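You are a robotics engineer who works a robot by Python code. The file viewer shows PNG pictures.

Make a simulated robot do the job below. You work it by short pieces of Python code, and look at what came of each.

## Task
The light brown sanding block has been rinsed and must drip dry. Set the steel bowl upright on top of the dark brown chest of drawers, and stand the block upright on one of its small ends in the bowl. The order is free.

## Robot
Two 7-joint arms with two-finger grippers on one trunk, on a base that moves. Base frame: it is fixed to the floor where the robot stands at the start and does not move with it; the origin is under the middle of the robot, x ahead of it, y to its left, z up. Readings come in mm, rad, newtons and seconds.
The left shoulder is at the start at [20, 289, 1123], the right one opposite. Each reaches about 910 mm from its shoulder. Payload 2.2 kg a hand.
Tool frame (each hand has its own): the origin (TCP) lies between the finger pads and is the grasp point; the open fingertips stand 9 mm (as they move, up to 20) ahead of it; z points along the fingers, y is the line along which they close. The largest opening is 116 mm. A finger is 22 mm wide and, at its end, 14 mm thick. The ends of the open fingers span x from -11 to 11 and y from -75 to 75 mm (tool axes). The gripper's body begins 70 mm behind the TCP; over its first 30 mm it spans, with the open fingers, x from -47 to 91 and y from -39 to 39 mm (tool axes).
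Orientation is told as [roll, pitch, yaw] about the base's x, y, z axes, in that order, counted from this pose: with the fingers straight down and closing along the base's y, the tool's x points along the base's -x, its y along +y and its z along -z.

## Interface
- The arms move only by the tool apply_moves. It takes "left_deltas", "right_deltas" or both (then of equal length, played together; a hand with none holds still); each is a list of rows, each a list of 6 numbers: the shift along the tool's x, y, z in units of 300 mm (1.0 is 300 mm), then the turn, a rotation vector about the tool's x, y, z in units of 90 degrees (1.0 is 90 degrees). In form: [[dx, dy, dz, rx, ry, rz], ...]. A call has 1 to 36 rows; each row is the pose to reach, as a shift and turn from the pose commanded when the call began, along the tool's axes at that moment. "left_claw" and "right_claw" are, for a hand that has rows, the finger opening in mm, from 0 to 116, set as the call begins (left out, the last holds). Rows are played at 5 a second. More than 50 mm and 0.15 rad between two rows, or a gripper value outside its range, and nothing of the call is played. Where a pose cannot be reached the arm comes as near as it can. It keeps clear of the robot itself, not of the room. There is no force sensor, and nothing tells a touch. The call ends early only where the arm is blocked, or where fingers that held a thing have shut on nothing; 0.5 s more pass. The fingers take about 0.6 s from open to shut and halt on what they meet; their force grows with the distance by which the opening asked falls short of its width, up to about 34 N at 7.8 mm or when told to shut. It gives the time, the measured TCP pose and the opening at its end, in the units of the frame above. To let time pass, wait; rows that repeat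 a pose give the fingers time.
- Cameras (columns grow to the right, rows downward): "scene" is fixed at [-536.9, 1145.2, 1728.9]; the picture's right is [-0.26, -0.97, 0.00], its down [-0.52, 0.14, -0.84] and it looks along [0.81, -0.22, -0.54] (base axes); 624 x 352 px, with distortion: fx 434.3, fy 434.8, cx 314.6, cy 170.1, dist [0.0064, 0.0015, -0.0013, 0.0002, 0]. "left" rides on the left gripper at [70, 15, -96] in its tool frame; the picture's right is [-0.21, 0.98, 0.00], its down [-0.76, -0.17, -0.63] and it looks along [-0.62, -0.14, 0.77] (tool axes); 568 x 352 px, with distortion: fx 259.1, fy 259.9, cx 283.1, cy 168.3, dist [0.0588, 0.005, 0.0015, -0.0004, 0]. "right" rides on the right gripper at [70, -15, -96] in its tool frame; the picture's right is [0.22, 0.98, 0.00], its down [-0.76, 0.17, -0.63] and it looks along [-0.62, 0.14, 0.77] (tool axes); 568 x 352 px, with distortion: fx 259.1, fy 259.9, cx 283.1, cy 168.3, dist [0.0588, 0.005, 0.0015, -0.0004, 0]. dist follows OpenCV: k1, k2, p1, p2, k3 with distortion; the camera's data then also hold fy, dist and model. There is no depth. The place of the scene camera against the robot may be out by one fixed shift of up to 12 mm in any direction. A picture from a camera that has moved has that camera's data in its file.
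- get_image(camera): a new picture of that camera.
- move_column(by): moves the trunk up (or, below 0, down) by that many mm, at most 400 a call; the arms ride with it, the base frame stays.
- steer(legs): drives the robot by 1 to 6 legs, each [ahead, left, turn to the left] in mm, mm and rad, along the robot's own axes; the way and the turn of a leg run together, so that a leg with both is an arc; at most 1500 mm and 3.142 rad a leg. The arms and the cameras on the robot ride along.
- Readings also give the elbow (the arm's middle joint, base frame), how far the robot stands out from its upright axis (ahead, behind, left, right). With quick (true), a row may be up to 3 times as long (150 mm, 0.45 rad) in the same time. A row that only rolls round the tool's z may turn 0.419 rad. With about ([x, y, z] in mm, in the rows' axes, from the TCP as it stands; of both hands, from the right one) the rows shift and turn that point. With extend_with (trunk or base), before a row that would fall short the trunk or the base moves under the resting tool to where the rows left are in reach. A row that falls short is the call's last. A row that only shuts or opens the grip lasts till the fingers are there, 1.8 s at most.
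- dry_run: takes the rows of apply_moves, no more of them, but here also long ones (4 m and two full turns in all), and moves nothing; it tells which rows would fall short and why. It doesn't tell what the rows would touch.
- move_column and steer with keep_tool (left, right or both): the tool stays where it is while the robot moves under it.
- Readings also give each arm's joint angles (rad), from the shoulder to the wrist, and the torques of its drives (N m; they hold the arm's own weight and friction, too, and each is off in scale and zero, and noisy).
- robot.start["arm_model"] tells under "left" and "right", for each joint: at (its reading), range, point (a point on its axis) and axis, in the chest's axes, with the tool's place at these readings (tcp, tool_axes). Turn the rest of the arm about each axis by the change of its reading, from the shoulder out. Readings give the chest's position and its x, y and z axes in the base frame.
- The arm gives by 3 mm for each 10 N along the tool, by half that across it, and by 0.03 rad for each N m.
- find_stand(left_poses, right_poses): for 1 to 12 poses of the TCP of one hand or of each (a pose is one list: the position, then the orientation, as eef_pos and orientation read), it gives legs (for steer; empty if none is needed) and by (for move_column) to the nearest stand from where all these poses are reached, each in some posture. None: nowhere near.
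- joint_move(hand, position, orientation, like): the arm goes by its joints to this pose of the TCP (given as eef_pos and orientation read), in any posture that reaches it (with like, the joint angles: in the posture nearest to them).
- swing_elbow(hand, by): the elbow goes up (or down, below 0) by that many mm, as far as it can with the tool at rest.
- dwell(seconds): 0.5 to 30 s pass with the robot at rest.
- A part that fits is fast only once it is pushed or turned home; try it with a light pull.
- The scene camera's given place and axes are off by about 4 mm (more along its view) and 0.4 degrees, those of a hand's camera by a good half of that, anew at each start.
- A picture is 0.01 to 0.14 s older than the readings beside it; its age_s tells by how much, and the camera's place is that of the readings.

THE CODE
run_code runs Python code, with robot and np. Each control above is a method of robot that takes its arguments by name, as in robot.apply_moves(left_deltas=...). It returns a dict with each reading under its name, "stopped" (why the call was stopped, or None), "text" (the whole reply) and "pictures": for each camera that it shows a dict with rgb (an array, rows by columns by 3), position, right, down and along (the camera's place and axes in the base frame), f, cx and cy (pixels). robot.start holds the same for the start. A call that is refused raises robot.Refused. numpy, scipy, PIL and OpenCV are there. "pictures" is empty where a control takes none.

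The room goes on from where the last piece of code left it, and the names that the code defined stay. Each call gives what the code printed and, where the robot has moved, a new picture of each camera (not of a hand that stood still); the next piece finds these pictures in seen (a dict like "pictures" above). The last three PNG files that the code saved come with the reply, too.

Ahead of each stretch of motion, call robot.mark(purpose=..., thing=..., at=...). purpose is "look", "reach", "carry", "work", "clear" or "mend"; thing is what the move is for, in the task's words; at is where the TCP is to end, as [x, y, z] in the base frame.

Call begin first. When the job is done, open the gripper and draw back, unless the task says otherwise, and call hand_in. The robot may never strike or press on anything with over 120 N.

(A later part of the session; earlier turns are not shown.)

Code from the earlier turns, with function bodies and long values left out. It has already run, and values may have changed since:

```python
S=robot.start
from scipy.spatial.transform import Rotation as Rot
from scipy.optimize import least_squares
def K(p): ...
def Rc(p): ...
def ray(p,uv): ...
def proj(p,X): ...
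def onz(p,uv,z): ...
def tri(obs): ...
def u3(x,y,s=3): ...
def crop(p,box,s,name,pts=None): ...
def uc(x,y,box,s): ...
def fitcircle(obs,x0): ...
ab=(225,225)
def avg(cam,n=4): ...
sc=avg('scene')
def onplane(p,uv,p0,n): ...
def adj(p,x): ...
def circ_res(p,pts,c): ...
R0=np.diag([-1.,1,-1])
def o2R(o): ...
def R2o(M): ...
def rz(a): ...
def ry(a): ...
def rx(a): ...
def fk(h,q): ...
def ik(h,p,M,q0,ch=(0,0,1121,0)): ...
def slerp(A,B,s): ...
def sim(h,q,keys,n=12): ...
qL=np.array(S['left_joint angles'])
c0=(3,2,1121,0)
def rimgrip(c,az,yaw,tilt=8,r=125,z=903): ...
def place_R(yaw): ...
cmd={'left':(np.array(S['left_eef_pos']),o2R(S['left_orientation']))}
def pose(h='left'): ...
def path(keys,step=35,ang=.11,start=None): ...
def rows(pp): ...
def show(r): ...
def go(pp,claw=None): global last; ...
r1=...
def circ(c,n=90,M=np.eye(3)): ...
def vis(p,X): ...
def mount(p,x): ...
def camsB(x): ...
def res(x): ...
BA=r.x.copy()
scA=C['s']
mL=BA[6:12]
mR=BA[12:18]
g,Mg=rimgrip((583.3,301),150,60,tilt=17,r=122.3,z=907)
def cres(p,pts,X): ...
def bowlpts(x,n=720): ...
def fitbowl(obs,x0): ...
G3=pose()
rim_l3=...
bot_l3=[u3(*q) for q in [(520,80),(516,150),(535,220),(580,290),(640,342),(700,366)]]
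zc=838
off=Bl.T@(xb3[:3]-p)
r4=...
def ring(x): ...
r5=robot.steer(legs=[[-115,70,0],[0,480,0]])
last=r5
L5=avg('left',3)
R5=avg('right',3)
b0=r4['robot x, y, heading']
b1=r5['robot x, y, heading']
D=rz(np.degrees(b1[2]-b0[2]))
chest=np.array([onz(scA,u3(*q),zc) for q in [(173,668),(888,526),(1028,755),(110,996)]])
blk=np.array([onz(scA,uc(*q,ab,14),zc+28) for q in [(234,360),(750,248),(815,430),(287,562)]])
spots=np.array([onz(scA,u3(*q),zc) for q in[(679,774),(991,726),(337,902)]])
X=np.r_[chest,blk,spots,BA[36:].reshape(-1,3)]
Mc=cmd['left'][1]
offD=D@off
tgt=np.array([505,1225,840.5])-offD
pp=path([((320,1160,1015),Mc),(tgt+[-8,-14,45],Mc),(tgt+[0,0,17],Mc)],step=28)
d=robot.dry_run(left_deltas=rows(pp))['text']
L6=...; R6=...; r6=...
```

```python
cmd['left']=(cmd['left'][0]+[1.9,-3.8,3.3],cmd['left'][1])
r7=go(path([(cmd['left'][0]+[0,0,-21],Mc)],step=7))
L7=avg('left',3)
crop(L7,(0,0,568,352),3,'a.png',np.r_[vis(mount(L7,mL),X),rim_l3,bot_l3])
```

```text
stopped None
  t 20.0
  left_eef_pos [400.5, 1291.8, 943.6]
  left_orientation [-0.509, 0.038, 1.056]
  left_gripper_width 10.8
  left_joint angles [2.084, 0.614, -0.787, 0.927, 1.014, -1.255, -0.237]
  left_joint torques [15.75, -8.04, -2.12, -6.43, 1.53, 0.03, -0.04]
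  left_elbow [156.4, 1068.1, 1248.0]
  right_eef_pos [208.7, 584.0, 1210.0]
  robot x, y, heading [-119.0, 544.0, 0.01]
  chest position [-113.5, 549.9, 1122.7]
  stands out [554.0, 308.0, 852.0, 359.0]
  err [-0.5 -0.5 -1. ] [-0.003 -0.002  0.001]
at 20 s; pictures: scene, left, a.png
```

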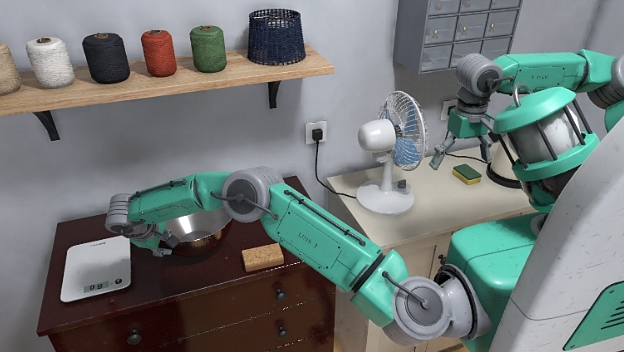

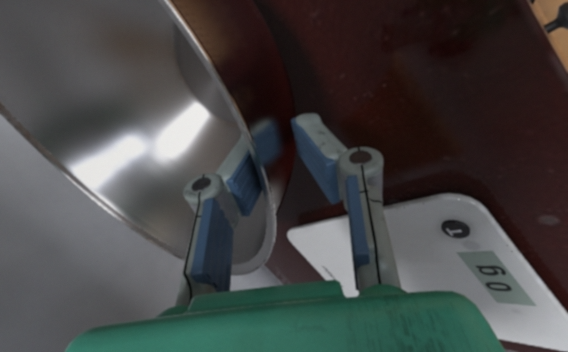

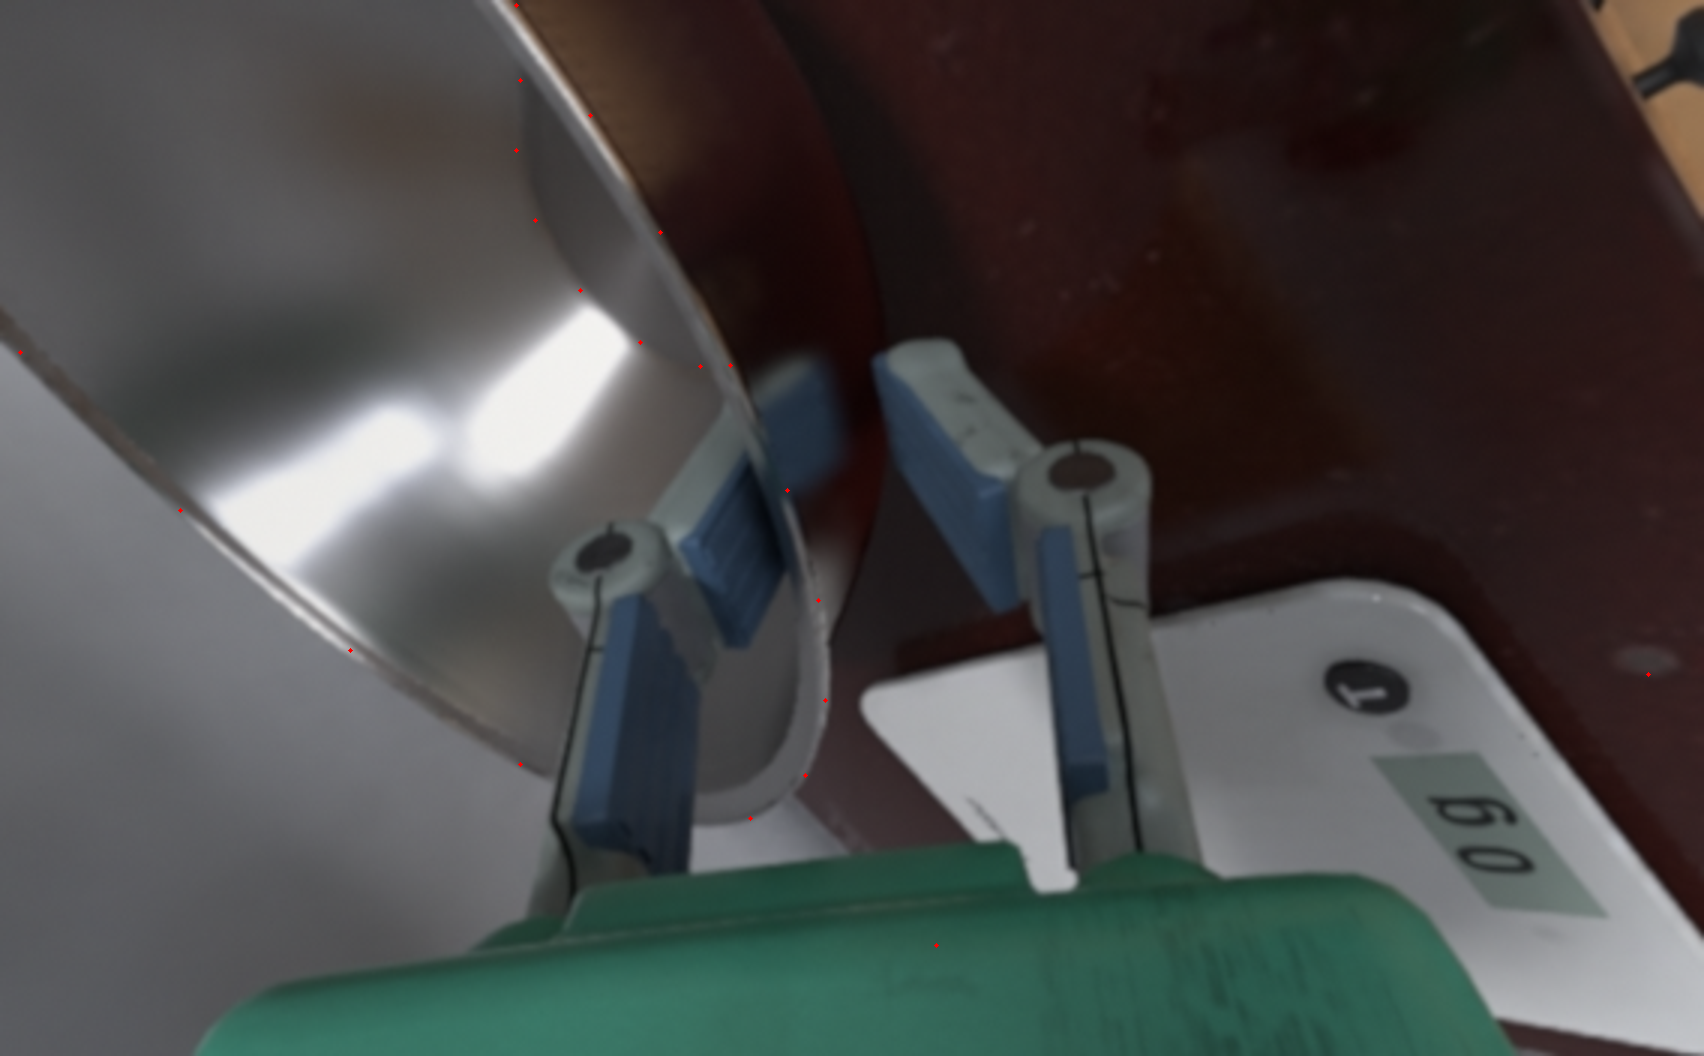

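```python
print(tri([(scA,u3(337,902)),(mount(L6,mL),u3(1633,594)),(mount(L7,mL),u3(1645,659))]))
print(tri([(mount(L6,mL),u3(1633,594)),(mount(L7,mL),u3(1645,659))]))
print('button',tri([(scA,u3(355,843)),(mount(L6,mL),u3(1372,626)),(mount(L7,mL),u3(1367,686))]))
print(tri([(scA,u3(679,774)),(mount(L5,mL),u3(958,648)),(mount(R6,mR),uc(965,518,(340,90),6))]))
print(tri([(scA,u3(991,726)),(mount(R6,mR),uc(201,342,(340,90),6))]))
rim_l7=[u3(*q) for q in [(515,5),(590,115),(660,232),(730,365),(787,490),(820,600),(828,700),(808,777),(752,820),(520,763),(350,651),(180,508),(20,350)]]
bot_l7=[u3(*q) for q in [(526,85),(524,150),(541,218),(585,287),(642,338),(700,362)]]
xb7=fitbowl([(mount(L7,mL),rim_l7,bot_l7)],[505,1222,839,0,0])
crop(seen['scene'],(130,190,260,290),9,'a.png',vis(scA,np.r_[bowlpts(xb7,40)]))
crop(sc,(90,265,140,315),16,'b.png',[u3(337,902),u3(355,843)])
```

```text
(array([ 342.4, 1446.3,  836.2]), [array([0.6, 0.5]), array([-1.5,  0.7]), array([0.7, 2. ])])
(array([ 343.4, 1455. ,  825.7]), [array([-1., -0.]), array([1.1, 0.1])])
button (array([ 390.2, 1431.9,  854.9]), [array([0.6, 0.7]), array([-1.4,  1.1]), array([0.2, 1.8])])
(array([ 421.8, 1143.2,  839.7]), [array([ 0.6, -0.1]), array([1.7, 0.8]), array([-0.9,  0.6])])
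(array([408.4, 831.7, 839.4]), [array([0. , 0.1]), array([0. , 0.1])])
bowl floor centre [ 507.3 1221.8  840.4] tilt deg [-0.2 -0.2] rms 0.95
at 20 s; pictures: a.png, b.png
```

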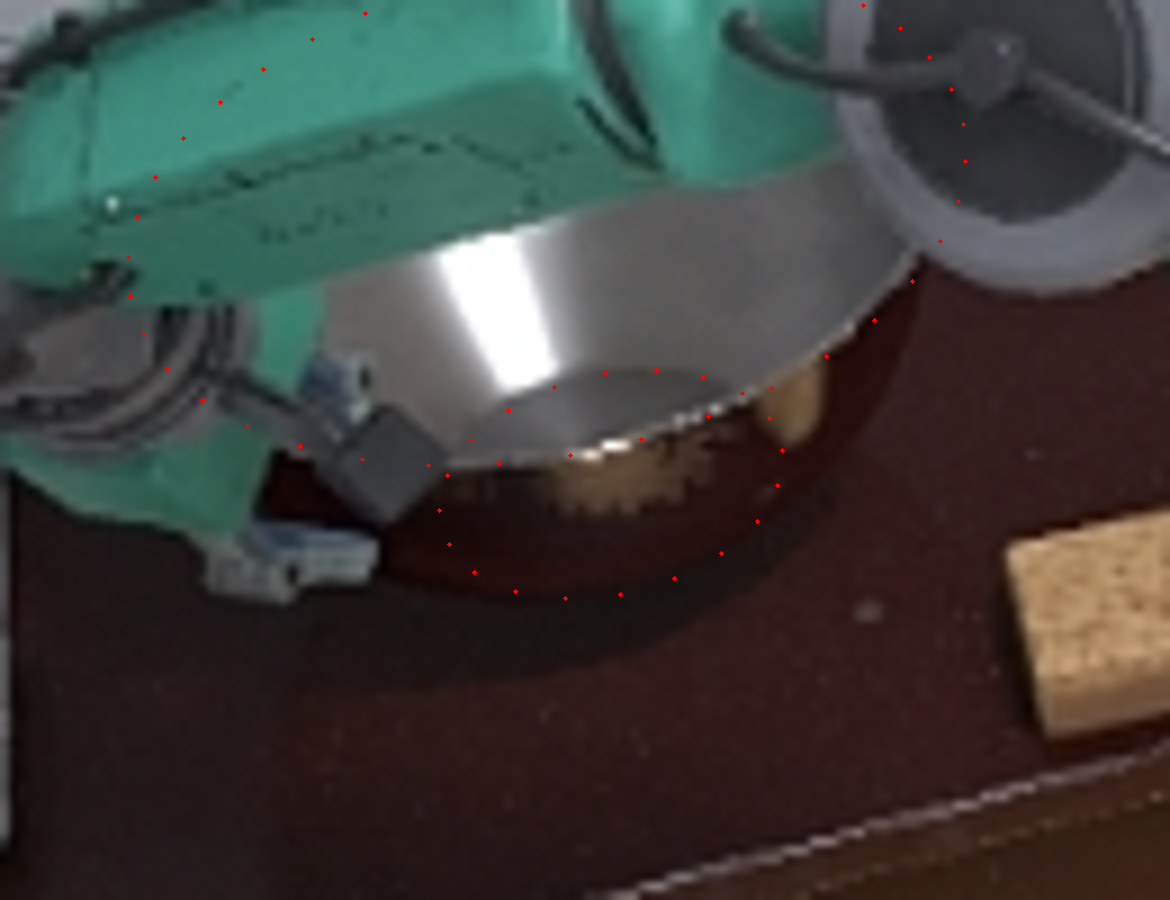

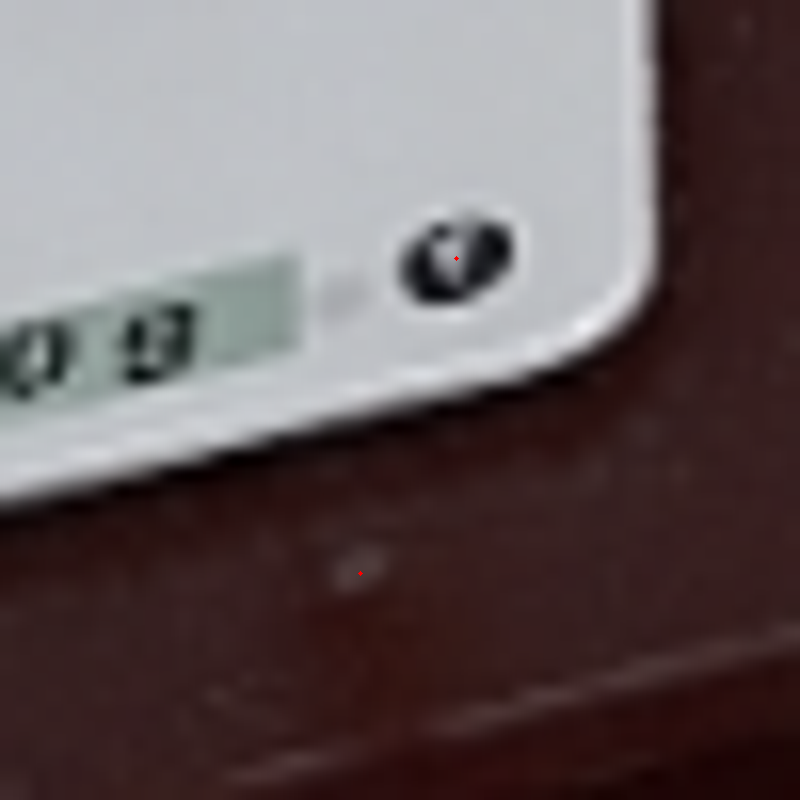

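```python
r8=go([(cmd['left'][0]+[0,0,-4],Mc)])
L8=avg('left',2)
crop(L8,(0,0,568,352),3,'a.png',np.r_[rim_l7,bot_l7])
robot.mark(purpose='clear',thing='steel bowl',at=[float(v) for v in cmd['left'][0]-70*Mc[:,2]])
r9=go([cmd['left']],claw=60)
L9=avg('left',3)
crop(L9,(0,0,568,352),3,'b.png',vis(mount(L9,mL),np.r_[bowlpts(xb7,80)]))
```

```text
stopped None
  t 20.5
  left_eef_pos [400.2, 1293.1, 941.8]
  left_orientation [-0.519, 0.042, 1.055]
  left_gripper_width 9.9
  left_joint angles [2.08, 0.621, -0.778, 0.923, 1.019, -1.253, -0.243]
  left_joint torques [13.58, -7.22, -2.02, -5.15, 0.63, 0.23, -0.14]
  left_elbow [154.2, 1065.7, 1242.6]
  right_eef_pos [208.4, 583.6, 1210.1]
  robot x, y, heading [-119.0, 544.0, 0.01]
  chest position [-113.9, 549.5, 1122.8]
  stands out [553.0, 308.0, 852.0, 360.0]
  err [-0.8  0.8  1.2] [-0.012 -0.009  0.   ]
stopped None
  t 21.6
  left_eef_pos [400.8, 1291.9, 940.4]
  left_orientation [-0.505, 0.043, 1.056]
  left_gripper_width 58.8
  left_joint angles [2.072, 0.618, -0.78, 0.916, 1.011, -1.253, -0.232]
  left_joint torques [14.07, -7.84, -2.27, -5.79, 0.81, 0.19, -0.03]
  left_elbow [154.1, 1065.7, 1239.7]
  right_eef_pos [208.5, 583.7, 1210.1]
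  robot x, y, heading [-119.0, 544.0, 0.01]
  chest position [-113.9, 549.3, 1122.7]
  stands out [572.0, 308.0, 852.0, 360.0]
  err [-0.2 -0.4 -0.2] [-0.006  0.004  0.001]
at 22 s; pictures: scene, left, a.png, b.png
```

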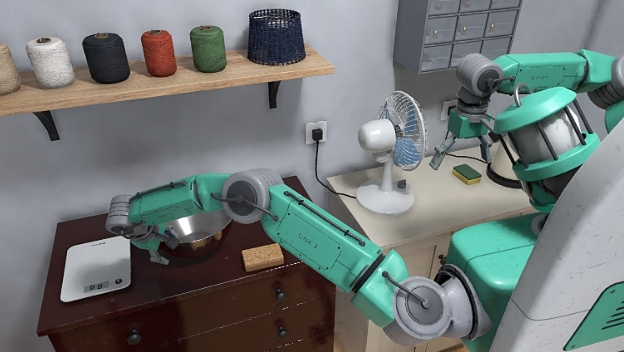

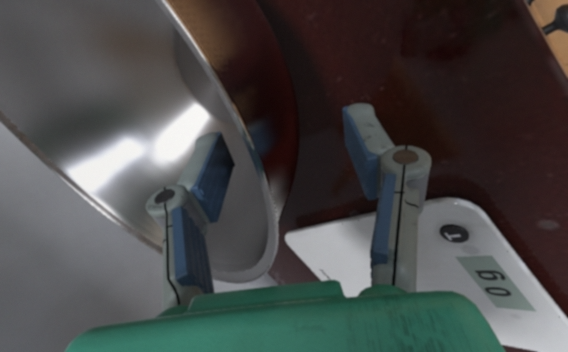

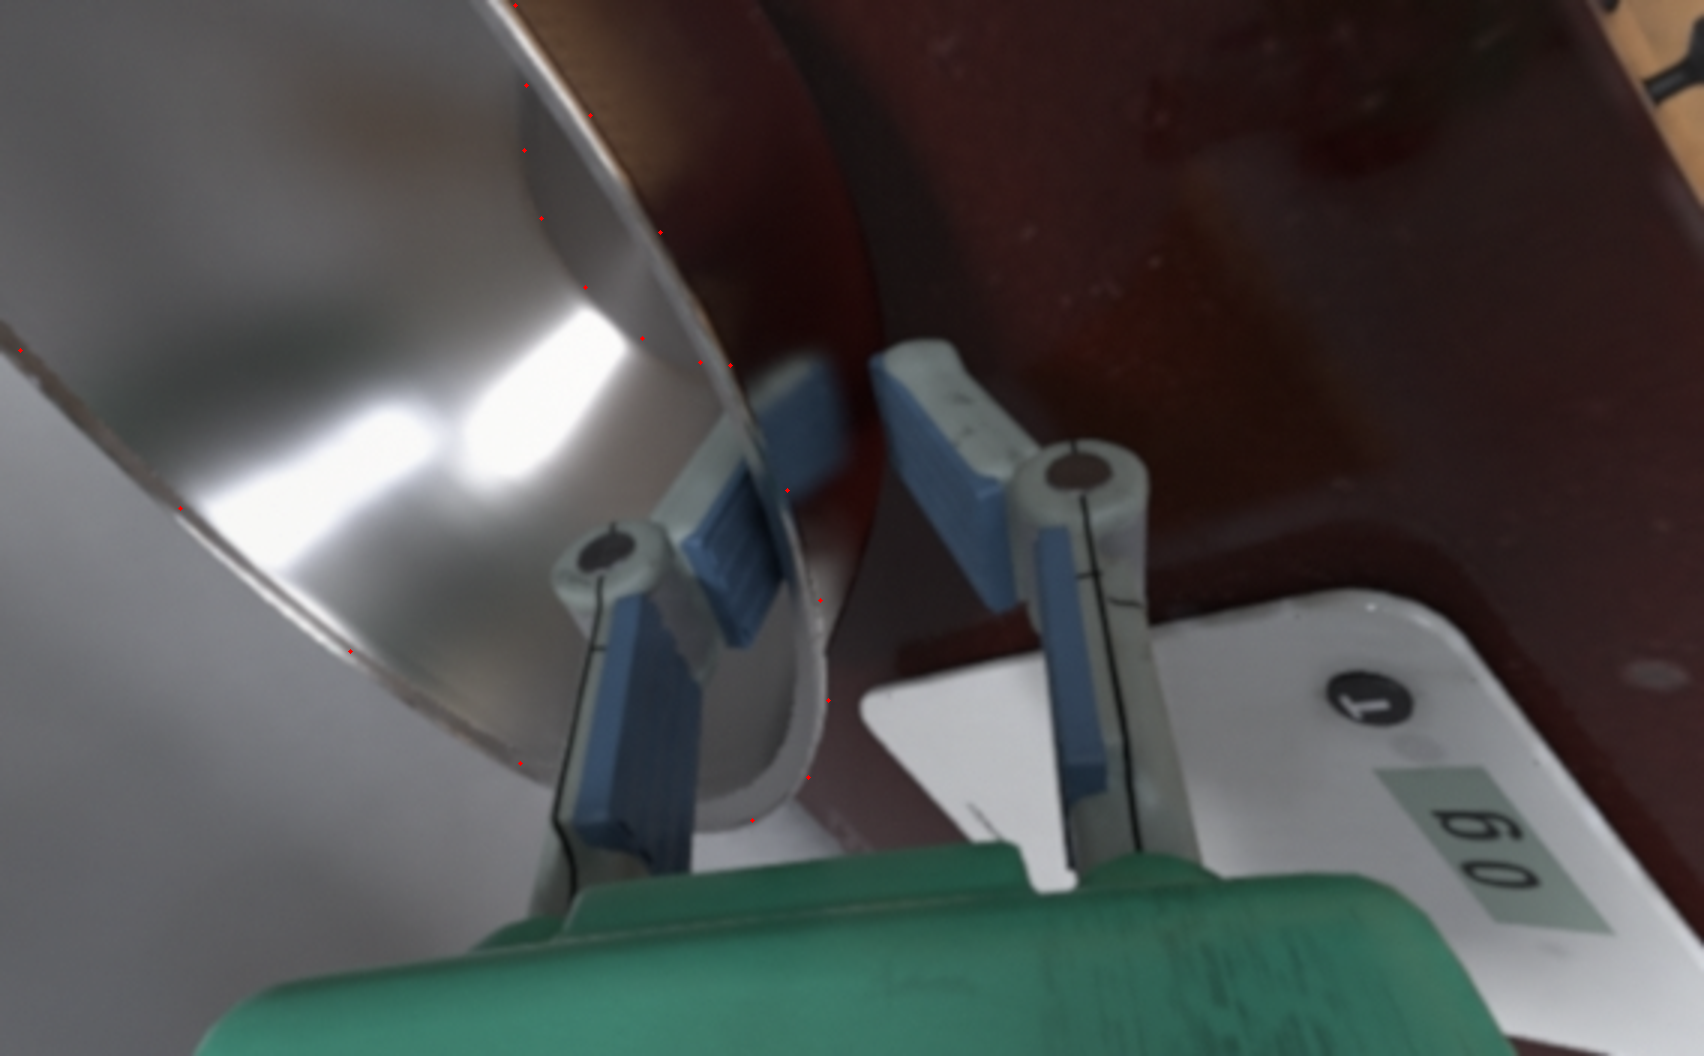

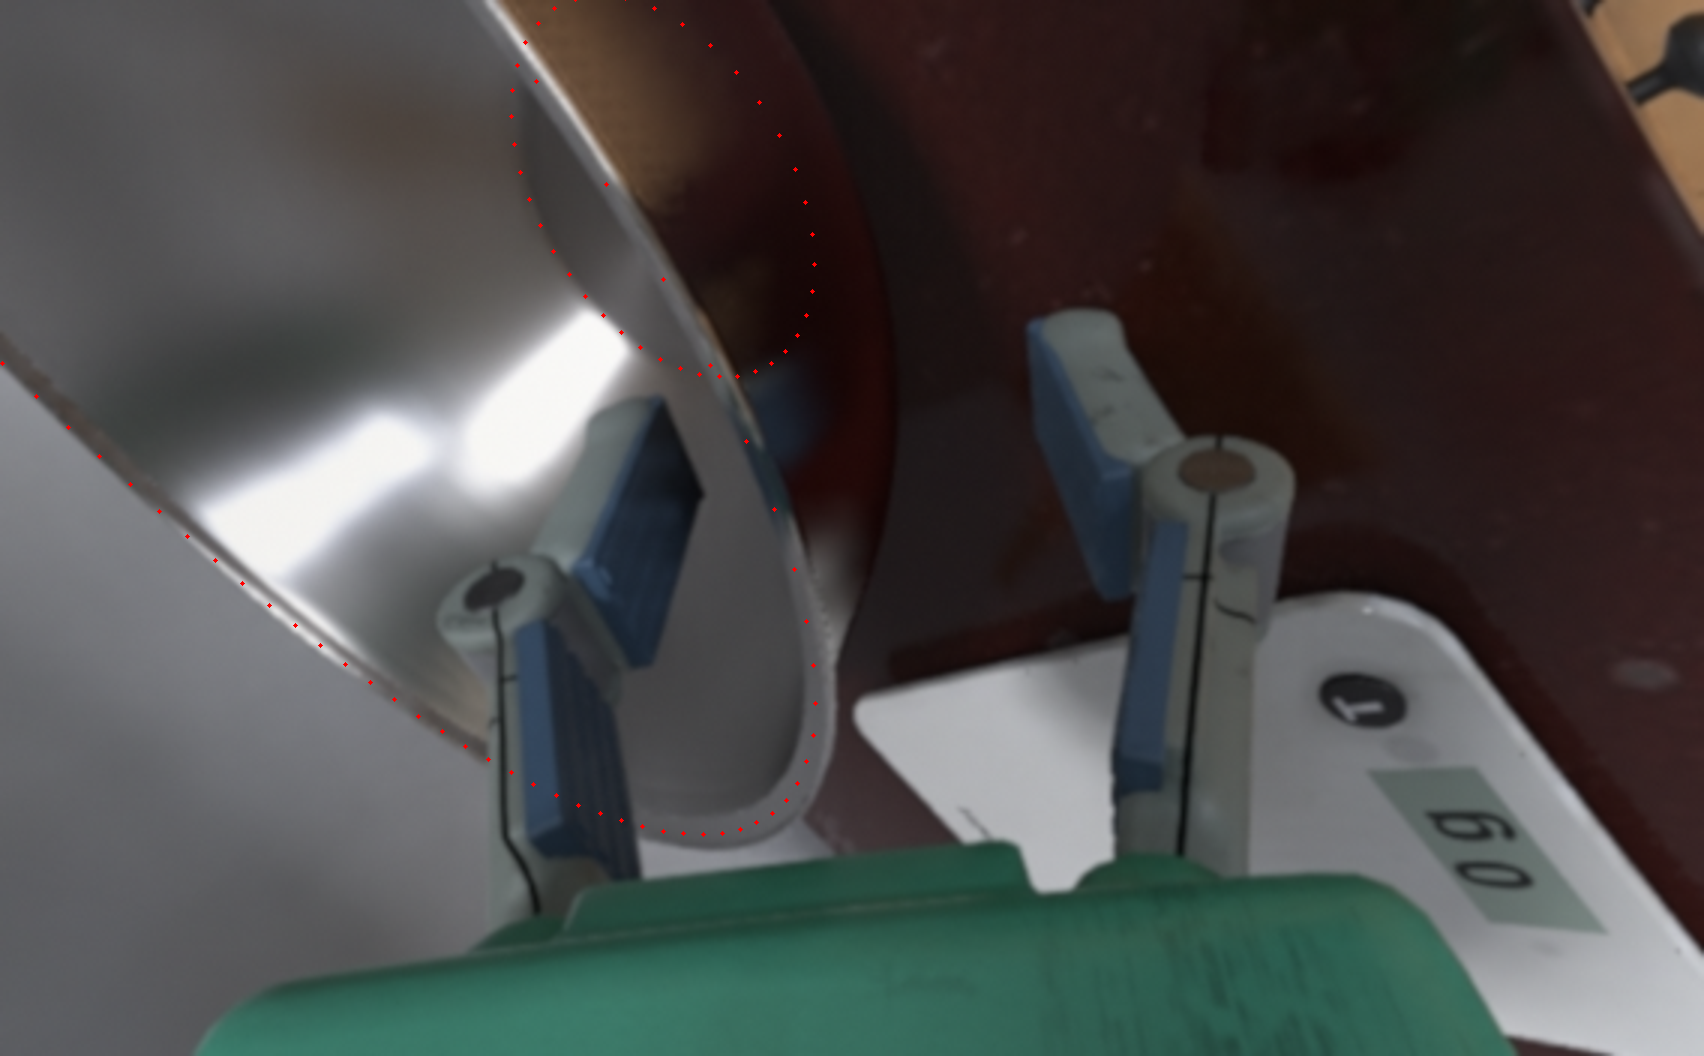

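```python
p,M=G3
for nm,uv,y in(('green bl',(515,455),39),('green br',(665,468),39),('green tl',(525,360),39),('green tr',(683,368),39),('dark bl',(463,393),15),('dark tl',(474,285),0),('cam b',(810,442),28),('cam r',(868,400),10),('cam t',(830,350),10),('cam l',(770,395),28),('flange l',(525,300),0),('flange r',(693,315),0)):
    print(nm,(M.T@(onplane(scA,uc(*uv,(400,100),8),p+y*M[:,1],M[:,1])-p)).round())
def corner(x,i,j,k): return np.array([x[0],x[1],x[6]])+rz(x[2])@np.array([i*x[3]/2,j*x[4]/2,k*x[5]])
R6A=mount(R6,mR)
ob_blk=[(scA,uc(234,360,ab,14),(1,1,1)),(scA,uc(752,248,ab,14),(1,-1,1)),(scA,uc(818,430,ab,14),(-1,-1,1)),(scA,uc(285,565,ab,14),(-1,1,1)),(scA,uc(300,662,ab,14),(-1,1,0)),(scA,uc(828,537,ab,14),(-1,-1,0)),
(R6A,uc(1062,390,(340,90),6),(-1,1,1)),(R6A,uc(926,529,(340,90),6),(1,1,1)),(R6A,uc(735,348,(340,90),6),(-1,-1,1)),(R6A,uc(703,297,(340,90),6),(-1,-1,0)),(R6A,uc(1008,338,(340,90),6),(-1,1,0)),(mount(L5,mL),u3(905,626),(1,1,1))]
def fitblk(ob,x0,z=838.5):
    r=least_squares(lambda x:np.r_[np.concatenate([proj(p,corner(x,*c))[0]-uv for p,uv,c in ob]),(x[6]-z)/1.],x0);print(r.x,r.fun.round(1));return r.x
xk=fitblk(ob_blk,[385,1043,4,60,110,28,838.5])
# gripper point model (tool axes)
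def box(x,y,z,n=5): return np.array([[a,b,c] for a in np.linspace(*x,n) for b in np.linspace(*y,n) for c in np.linspace(*z,n)])
camR=np.array([[-.21,.98,0],[-.76,-.17,-.63],[-.62,-.14,.77]])
GP={'cam':np.array([70,15,-96])+box((-15,15),(-15,15),(-26,2))@camR,'body':box((-47,42),(-39,39),(-150,-70)),'tips':box((-11,11),(-60,60),(-25,19.5)),'wrist':box((-50,50),(-60,60),(-250,-150))}
print('cam box',GP['cam'].min(0),GP['cam'].max(0))
prof=np.array([[0,0],[54,0],[68,12],[82,28],[95,46],[106,68],[115,92],[124,124.4],[130,124.4]])
pf=np.concatenate([np.linspace(a,b,30) for a,b in zip(prof[:-1],prof[1:])])
def bowlclear(X,c):
    rzv=np.c_[np.linalg.norm(X[:,:2]-c[:2],axis=1),X[:,2]-c[2]];return np.linalg.norm(rzv[:,None]-pf[None],axis=2).min()
for phi in(45,50,55,60):
  for e,h in((12,23),(18,23)):
    Mp=rz(-90)@R0@ry(phi);tab={k:round((v@Mp.T)[:,2].min()+h) for k,v in GP.items() if k!='cam'}
    Ml=R0@ry(phi-90)
    print(phi,e,h,tab,[(o,round(bowlclear(GP['cam']@Ml.T+[o-(h-14),0,110-e],np.zeros(3)))) for o in(0,10,15)])
```

```text
green bl [-21.  39. -76.]
green br [ 32.  39. -79.]
green tl [ -27.   39. -127.]
green tr [  27.   39. -132.]
dark bl [-42.  15. -82.]
dark tl [ -46.   -0. -124.]
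cam b [ 80.  28. -91.]
cam r [ 99.  10. -98.]
cam t [  80.   10. -121.]
cam l [  61.   28. -113.]
flange l [ -26.   -0. -119.]
flange r [  33.   -0. -121.]
[ 382.813 1043.388    3.057   63.769  109.35    28.889  839.491] [-0.2 -0.4 -0.4 -0.4  0.5  1.1  0.3  0.2  0.1  0.7  0.2  0.8 -0.4  0.1 -0.4  0.6  1.2 -0.5 -1.2  0.1 -1.4  0.6  1.6  0.9  1. ]
cam box [  54.21   -2.53 -125.47] [100.67  35.89 -85.01]
45 12 23 {'body': 39, 'tips': 1, 'wrist': 94} [(0, 0), (10, 0), (15, 0)]
45 18 23 {'body': 39, 'tips': 1, 'wrist': 94} [(0, 1), (10, 0), (15, 0)]
50 12 23 {'body': 32, 'tips': 2, 'wrist': 81} [(0, 0), (10, 1), (15, 1)]
50 18 23 {'body': 32, 'tips': 2, 'wrist': 81} [(0, 0), (10, 0), (15, 0)]
55 12 23 {'body': 25, 'tips': 3, 'wrist': 68} [(0, 1), (10, 0), (15, 0)]
55 18 23 {'body': 25, 'tips': 3, 'wrist': 68} [(0, 0), (10, 0), (15, 1)]
60 12 23 {'body': 17, 'tips': 4, 'wrist': 55} [(0, 6), (10, 9), (15, 11)]
60 18 23 {'body': 17, 'tips': 4, 'wrist': 55} [(0, 1), (10, 4), (15, 5)]
at 22 s; pictures: none, as the robot has not moved
```

```python
for phi in(42,45,48):
  for e,h in((10,27),):
    Mp=rz(90)@R0@ry(-phi);tab={k:round((v@Mp.T)[:,2].min()+h) for k,v in GP.items()}
    Ml=rz(180)@R0@ry(90-phi)
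    print(phi,e,h,tab,[(o,round(bowlclear(box((-47,42),(-39,39),(-150,-70),9)@Ml.T+[o-(h-14.5),0,109-e],np.zeros(3)))) for o in(0,8,15)])
phi=45;yawb=90+xk[2]
Mp=rz(yawb)@R0@ry(-phi);gk=np.array([xk[0],xk[1],839])+rz(xk[2])@[0,-xk[4]/2+10,27];print(gk,Mp[:,2])
c1=(-113.9,549.3,1122.7,.6);q=np.array(last['left_joint angles']);p0=cmd['left'][0]
prek=gk+[1,-22,40]
keys=[(p0-75*Mc[:,2],Mc),((362,1200,1035),slerp(Mc,Mp,.3)),((376,1050,1005),slerp(Mc,Mp,.75)),(prek,Mp)]
for yl in(160,180,200):
    Ml=rz(yl)@R0@ry(90-phi);pl=np.array([502,1222,940]);print(yl)
    sim('left',q,[(p0,Mc,c1)]+[(a,b,c1) for a,b in keys]+[(gk,Mp,c1),(gk+[0,0,70],Mp,c1),((410,1080,1075),slerp(Mp,Ml,.55),c1),(pl+[-10,-10,150],Ml,c1),(pl,Ml,c1)])
pp=path(keys,step=32,ang=.1);print(len(pp),robot.dry_run(left_deltas=rows(pp))['text'])
cb=np.array([506,1222,841.]);ALL=np.concatenate(list(GP.values()))
print([round(bowlclear(ALL@M.T+p,cb)) for p,M in pp]);print([round((ALL@M.T+p)[:,2].min()) for p,M in pp])
```

```text
42 10 27 {'cam': 34, 'body': 51, 'tips': 5, 'wrist': 105} [(0, 6), (8, 10), (15, 15)]
45 10 27 {'cam': 28, 'body': 47, 'tips': 5, 'wrist': 98} [(0, 9), (8, 15), (15, 20)]
48 10 27 {'cam': 22, 'body': 43, 'tips': 6, 'wrist': 90} [(0, 14), (8, 20), (15, 25)]
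[385.196 998.776 866.   ] [-0.038  0.706 -0.707]
160
left [ 371. 1312. 1006.] q [ 2.17  0.64 -0.88  0.88  0.97 -1.36 -0.21] err 0.0 elbow [ 136. 1076. 1266.] wrist [ 286. 1368. 1188.]
left [ 362 1200 1035] q [ 2.36  0.11 -0.98  1.59  1.05 -0.92 -0.2 ] err 0.0 elbow [ 164.  905. 1366.] wrist [ 290. 1186. 1229.]
left [ 376 1050 1005] q [ 2.36 -0.38 -0.68  1.88  0.47 -0.48  0.86] err 0.1 elbow [ 161.  721. 1352.] wrist [ 349.  942. 1180.]
left [386. 977. 906.] q [ 2.19 -0.38 -0.34  1.74 -0.47 -0.65  2.08] err 0.0 elbow [ 196.  713. 1299.] wrist [ 394.  830. 1053.]
left [385. 999. 866.] q [ 2.09 -0.35 -0.38  1.71 -0.51 -0.59  2.14] err 0.0 elbow [ 216.  725. 1271.] wrist [ 393.  852. 1013.]
left [385. 999. 936.] q [ 2.25 -0.33 -0.35  1.76 -0.5  -0.66  2.04] err 0.0 elbow [ 188.  730. 1322.] wrist [ 393.  852. 1083.]
left [ 410 1080 1075] q [ 2.69  0.31 -0.3   1.59 -0.17 -0.77  1.94] err 0.0 elbow [  74.  957. 1421.] wrist [ 360. 1061. 1276.]
left [ 492 1212 1090] q [ 2.53  0.82 -0.09  1.08  0.15 -0.82  1.95] err 0.0 elbow [  64. 1106. 1308.] wrist [ 354. 1262. 1237.]
left [ 502 1222  940] q [ 2.19  0.94  0.11  1.04  0.23 -0.67  1.75] err 0.0 elbow [  92. 1129. 1226.] wrist [ 364. 1272. 1087.]
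180
left [ 371. 1312. 1006.] q [ 2.17  0.64 -0.88  0.88  0.97 -1.36 -0.21] err 0.0 elbow [ 136. 1076. 1266.] wrist [ 286. 1368. 1188.]
left [ 362 1200 1035] q [ 2.36  0.11 -0.98  1.59  1.05 -0.92 -0.2 ] err 0.0 elbow [ 164.  905. 1366.] wrist [ 290. 1186. 1229.]
left [ 376 1050 1005] q [ 2.36 -0.38 -0.68  1.88  0.47 -0.48  0.86] err 0.1 elbow [ 161.  721. 1352.] wrist [ 349.  942. 1180.]
left [386. 977. 906.] q [ 2.19 -0.38 -0.34  1.74 -0.47 -0.65  2.08] err 0.0 elbow [ 196.  713. 1299.] wrist [ 394.  830. 1053.]
left [385. 999. 866.] q [ 2.09 -0.35 -0.38  1.71 -0.51 -0.59  2.14] err 0.0 elbow [ 216.  725. 1271.] wrist [ 393.  852. 1013.]
left [385. 999. 936.] q [ 2.25 -0.33 -0.35  1.76 -0.5  -0.66  2.04] err 0.0 elbow [ 188.  730. 1322.] wrist [ 393.  852. 1083.]
left [ 410 1080 1075] q [ 2.68  0.2  -0.36  1.66 -0.13 -0.66  2.13] err 0.0 elbow [  81.  921. 1430.] wrist [ 355. 1040. 1271.]
left [ 492 1212 1090] q [ 2.62  0.66 -0.28  1.31  0.25 -0.49  2.21] err 0.0 elbow [  63. 1068. 1354.] wrist [ 345. 1212. 1237.]
left [ 502 1222  940] q [ 2.33  0.86 -0.04  1.28  0.25 -0.29  2.04] err 0.0 elbow [  89. 1115. 1265.] wrist [ 355. 1222. 1087.]
200
left [ 371. 1312. 1006.] q [ 2.17  0.64 -0.88  0.88  0.97 -1.36 -0.21] err 0.0 elbow [ 136. 1076. 1266.] wrist [ 286. 1368. 1188.]
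left [ 362 1200 1035] q [ 2.36  0.11 -0.98  1.59  1.05 -0.92 -0.2 ] err 0.0 elbow [ 164.  905. 1366.] wrist [ 290. 1186. 1229.]
left [ 376 1050 1005] q [ 2.36 -0.38 -0.68  1.88  0.47 -0.48  0.86] err 0.1 elbow [ 161.  721. 1352.] wrist [ 349.  942. 1180.]
left [386. 977. 906.] q [ 2.19 -0.38 -0.34  1.74 -0.47 -0.65  2.08] err 0.0 elbow [ 196.  713. 1299.] wrist [ 394.  830. 1053.]
left [385. 999. 866.] q [ 2.09 -0.35 -0.38  1.71 -0.51 -0.59  2.14] err 0.0 elbow [ 216.  725. 1271.] wrist [ 393.  852. 1013.]
left [385. 999. 936.] q [ 2.25 -0.33 -0.35  1.76 -0.5  -0.66  2.04] err 0.0 elbow [ 188.  730. 1322.] wrist [ 393.  852. 1083.]
left [ 410 1080 1075] q [ 2.65  0.07 -0.42  1.7  -0.08 -0.59  2.32] err 0.0 elbow [  96.  877. 1430.] wrist [ 355. 1016. 1265.]
left [ 492 1212 1090] q [ 2.57  0.43 -0.43  1.43  0.42 -0.29  2.5 ] err 0.0 elbow [  97. 1000. 1384.] wrist [ 354. 1162. 1237.]
left [ 502 1222  940] q [ 2.33  0.66 -0.2   1.41  0.38 -0.03  2.37] err 0.0 elbow [ 124. 1065. 1299.] wrist [ 364. 1172. 1087.]
18 every row is in reach
[11, 11, 25, 36, 41, 46, 51, 52, 52, 51, 50, 51, 57, 64, 75, 89, 104, 118]
[912, 932, 951, 964, 976, 987, 995, 998, 997, 994, 989, 983, 975, 960, 941, 921, 901, 884]
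at 22 s; pictures: scene
```

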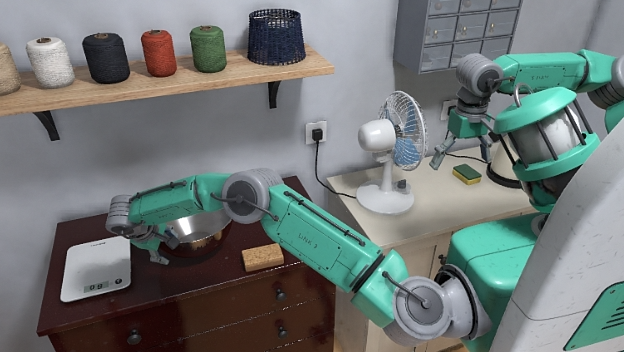

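```python
d=robot.dry_run(left_deltas=rows(pp));print({k:v for k,v in d.items() if k!='pictures'})
sim('left',np.array(r5['left_joint angles']),[(r5['left_eef_pos'],Mc,c1),((320,1160,1015),Mc,c1),(r6['left_eef_pos'],Mc,c1)]);print(r6['left_joint angles'],r6['left_elbow'])
sim('left',qL,[(S['left_eef_pos'],R0,c0),((400,425,1120),slerp(R0,Mg,.6),c0),(r1['left_eef_pos'],Mg,c0)]);print(r1['left_joint angles'],r1['left_elbow'])
phi=49;Mp=rz(yawb)@R0@ry(-phi)
for f1,f2 in((.3,.75),(.1,.5),(.5,.95)):
    keys=[(p0-75*Mc[:,2],Mc),((362,1200,1035),slerp(Mc,Mp,f1)),((376,1050,1005),slerp(Mc,Mp,f2)),(prek,Mp)]
    sim('left',q,[(p0,Mc,c1)]+[(a,b,c1) for a,b in keys])
```

```text
{'stopped': None, 'text': 'every row is in reach', 'every row is in reach': ''}
left [ 320 1160 1015] q [ 2.53  0.31 -0.87  1.69  0.97 -1.04 -0.43] err 0.0 elbow [ 110.  970. 1391.] wrist [ 236. 1215. 1197.]
left [ 401. 1292.  966.] q [ 2.1   0.64 -0.76  0.88  0.95 -1.27 -0.18] err 0.0 elbow [ 150. 1072. 1247.] wrist [ 317. 1348. 1147.]
[2.112, 0.6, -0.817, 0.918, 1.007, -1.285, -0.215] [152.6, 1062.5, 1253.1]
left [ 400  425 1120] q [ 2.84 -0.19 -0.66  1.98  0.59 -1.07 -0.27] err 0.0 elbow [ 149.  237. 1461.] wrist [ 372.  450. 1324.]
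left [461. 371. 970.] q [ 2.6  -0.11 -0.42  2.09  1.02 -0.62 -0.1 ] err 0.0 elbow [ 231.  260. 1419.] wrist [ 408.  401. 1168.]
[2.58, -0.187, -0.478, 2.1, 1.101, -0.693, -0.161] [232.8, 235.9, 1411.0]
left [ 371. 1312. 1006.] q [ 2.17  0.64 -0.88  0.88  0.97 -1.36 -0.21] err 0.0 elbow [ 136. 1076. 1266.] wrist [ 286. 1368. 1188.]
left [ 362 1200 1035] q [ 2.36  0.1  -0.98  1.61  1.06 -0.9  -0.21] err 0.0 elbow [ 164.  901. 1367.] wrist [ 289. 1182. 1229.]
left [ 376 1050 1005] q [ 2.37 -0.38 -0.64  1.89  0.31 -0.44  1.01] err 0.1 elbow [ 159.  720. 1354.] wrist [ 349.  933. 1174.]
left [386. 977. 906.] q [ 2.17 -0.38 -0.32  1.73 -0.59 -0.7   2.2 ] err 0.0 elbow [ 198.  712. 1295.] wrist [ 395.  820. 1042.]
left [ 371. 1312. 1006.] q [ 2.17  0.64 -0.88  0.88  0.97 -1.36 -0.21] err 0.0 elbow [ 136. 1076. 1266.] wrist [ 286. 1368. 1188.]
left [ 362 1200 1035] q [ 2.41  0.28 -0.91  1.49  0.99 -1.07 -0.28] err 0.0 elbow [ 140.  961. 1369.] wrist [ 280. 1231. 1223.]
left [ 376 1050 1005] q [ 2.32 -0.38 -0.84  1.93  1.15 -0.64  0.08] err 0.0 elbow [ 168.  725. 1346.] wrist [ 320.  985. 1194.]
left [386. 977. 906.] q [ 2.17 -0.38 -0.32  1.73 -0.59 -0.7   2.2 ] err 0.1 elbow [ 198.  712. 1295.] wrist [ 395.  820. 1042.]
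left [ 371. 1312. 1006.] q [ 2.17  0.64 -0.88  0.88  0.97 -1.36 -0.21] err 0.0 elbow [ 136. 1076. 1266.] wrist [ 286. 1368. 1188.]
left [ 362 1200 1035] q [ 2.27 -0.06 -1.03  1.68  1.08 -0.75 -0.07] err 0.0 elbow [ 188.  844. 1348.] wrist [ 306. 1135. 1224.]
left [ 376 1050 1005] q [ 2.33 -0.38 -0.55  1.81 -0.29 -0.58  1.69] err 0.1 elbow [ 169.  718. 1342.] wrist [ 377.  900. 1149.]
left [386. 977. 906.] q [ 2.17 -0.38 -0.32  1.73 -0.59 -0.7   2.2 ] err 0.0 elbow [ 198.  712. 1295.] wrist [ 395.  820. 1042.]
at 22 s; pictures: scene
```

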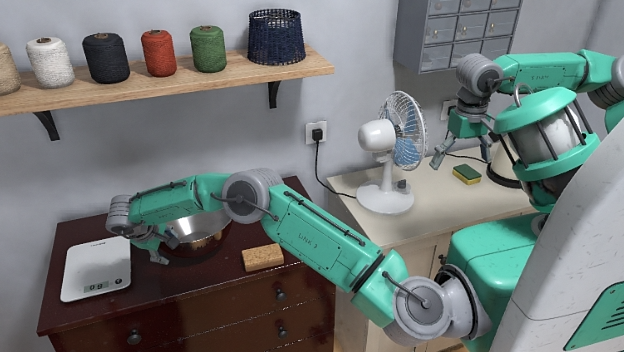

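```python
def simpp(pp,q):
    E=[]
    for p,M in pp:
        q,e,pts=ik('left',p,M,q,np.array(c1));E.append(pts[3])
    return q,np.array(E)
opts={}
for nm,Ma,Mb in(('a',slerp(Mc,Mp,.3),slerp(Mc,Mp,.75)),('b',rz(75)@R0@ry(10),rz(90)@R0@ry(-20)),('c',rz(93)@R0@ry(10),rz(100)@R0@ry(-15)),('d',rz(85)@R0@rx(8)@ry(8),rz(93)@R0@ry(-25))):
    keys=[(p0-75*Mc[:,2],Mc),((362,1200,1030),Ma),((376,1050,995),Mb),(prek,Mp)]
    pp=path(keys,step=32,ang=.1);opts[nm]=pp
    qq,E=simpp(pp,q);print(nm,len(pp),qq.round(2),E[:,1].min().round(),E[-1].round(),[round(bowlclear(ALL@M.T+p,cb)) for p,M in pp])
```

```text
a 18 [ 2.17 -0.38 -0.32  1.73 -0.59 -0.7   2.2 ] 712.0 [ 198.  712. 1295.] [11, 11, 26, 36, 39, 43, 45, 47, 47, 44, 43, 43, 50, 59, 72, 87, 103, 117]
b 22 [ 2.17 -0.38 -0.32  1.73 -0.59 -0.7   2.2 ] 712.0 [ 198.  712. 1295.] [9, 10, 25, 35, 39, 40, 41, 43, 44, 43, 39, 32, 27, 31, 41, 51, 63, 75, 87, 98, 108, 117]
c 24 [ 2.17 -0.38 -0.32  1.73 -0.59 -0.7   2.2 ] 712.0 [ 198.  712. 1295.] [9, 9, 24, 34, 38, 40, 41, 42, 43, 44, 45, 43, 37, 28, 26, 36, 47, 60, 73, 85, 95, 104, 112, 117]
d 21 [ 2.17 -0.38 -0.32  1.73 -0.59 -0.7   2.2 ] 712.0 [ 198.  712. 1295.] [10, 10, 25, 35, 39, 40, 42, 43, 45, 46, 42, 36, 30, 30, 38, 49, 62, 76, 91, 105, 117]
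at 22 s; pictures: none, as the robot has not moved
```

```python
pp=opts['a'];n=len(pp)
s=np.clip(np.arange(1,n+1)/9,0,1);s=(1-np.cos(np.pi*s))/2
rr_=[[0,float(-80*v/300),0,0,0,0] for v in s]
d=robot.dry_run(left_deltas=rows(pp),right_deltas=rr_)['text'];print(d)
if 'every row' in d and 'short' not in d:
    robot.mark(purpose='reach',thing='light brown sanding block',at=[float(v) for v in gk])
    r10=robot.apply_moves(left_deltas=rows(pp),right_deltas=rr_,left_claw=90);last=r10;cmd['left']=pp[-1];show(r10)
    p,M=pose();print(p-prek,Rot.from_matrix(M@Mp.T).as_rotvec())
    L10=avg('left',3);R10=avg('right',3);s10=avg('scene',2)
    KC=np.array([corner(xk,i,j,k) for i in(-1,1) for j in(-1,1) for k in(0,1)])
    X=np.r_[KC,spots,np.concatenate(bowlpts(np.r_[cb,0,0],60))]
    crop(L10,(0,0,568,352),3,'a.png',vis(mount(L10,mL),X))
    crop(R10,(340,90,568,290),6,'b.png',vis(mount(R10,mR),X))
```

```text
every row is in reach
stopped None
  t 28.8
  left_eef_pos [386.2, 976.8, 905.2]
  left_orientation [-0.004, -0.855, 1.626]
  left_gripper_width 88.7
  left_joint angles [2.075, 0.489, 0.583, 1.751, -1.627, -1.569, 2.67]
  left_joint torques [15.74, -2.85, 8.51, -2.14, -0.88, -0.36, -0.06]
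  left_elbow [198.9, 994.5, 1260.9]
  right_eef_pos [208.6, 500.6, 1211.2]
  robot x, y, heading [-119.0, 544.0, 0.01]
  chest position [-114.2, 547.5, 1122.9]
  stands out [570.0, 308.0, 528.0, 436.0]
[ 0.004  0.024 -0.8  ] [-0.    -0.003 -0.001]
at 29 s; pictures: scene, right, left, a.png, b.png
```

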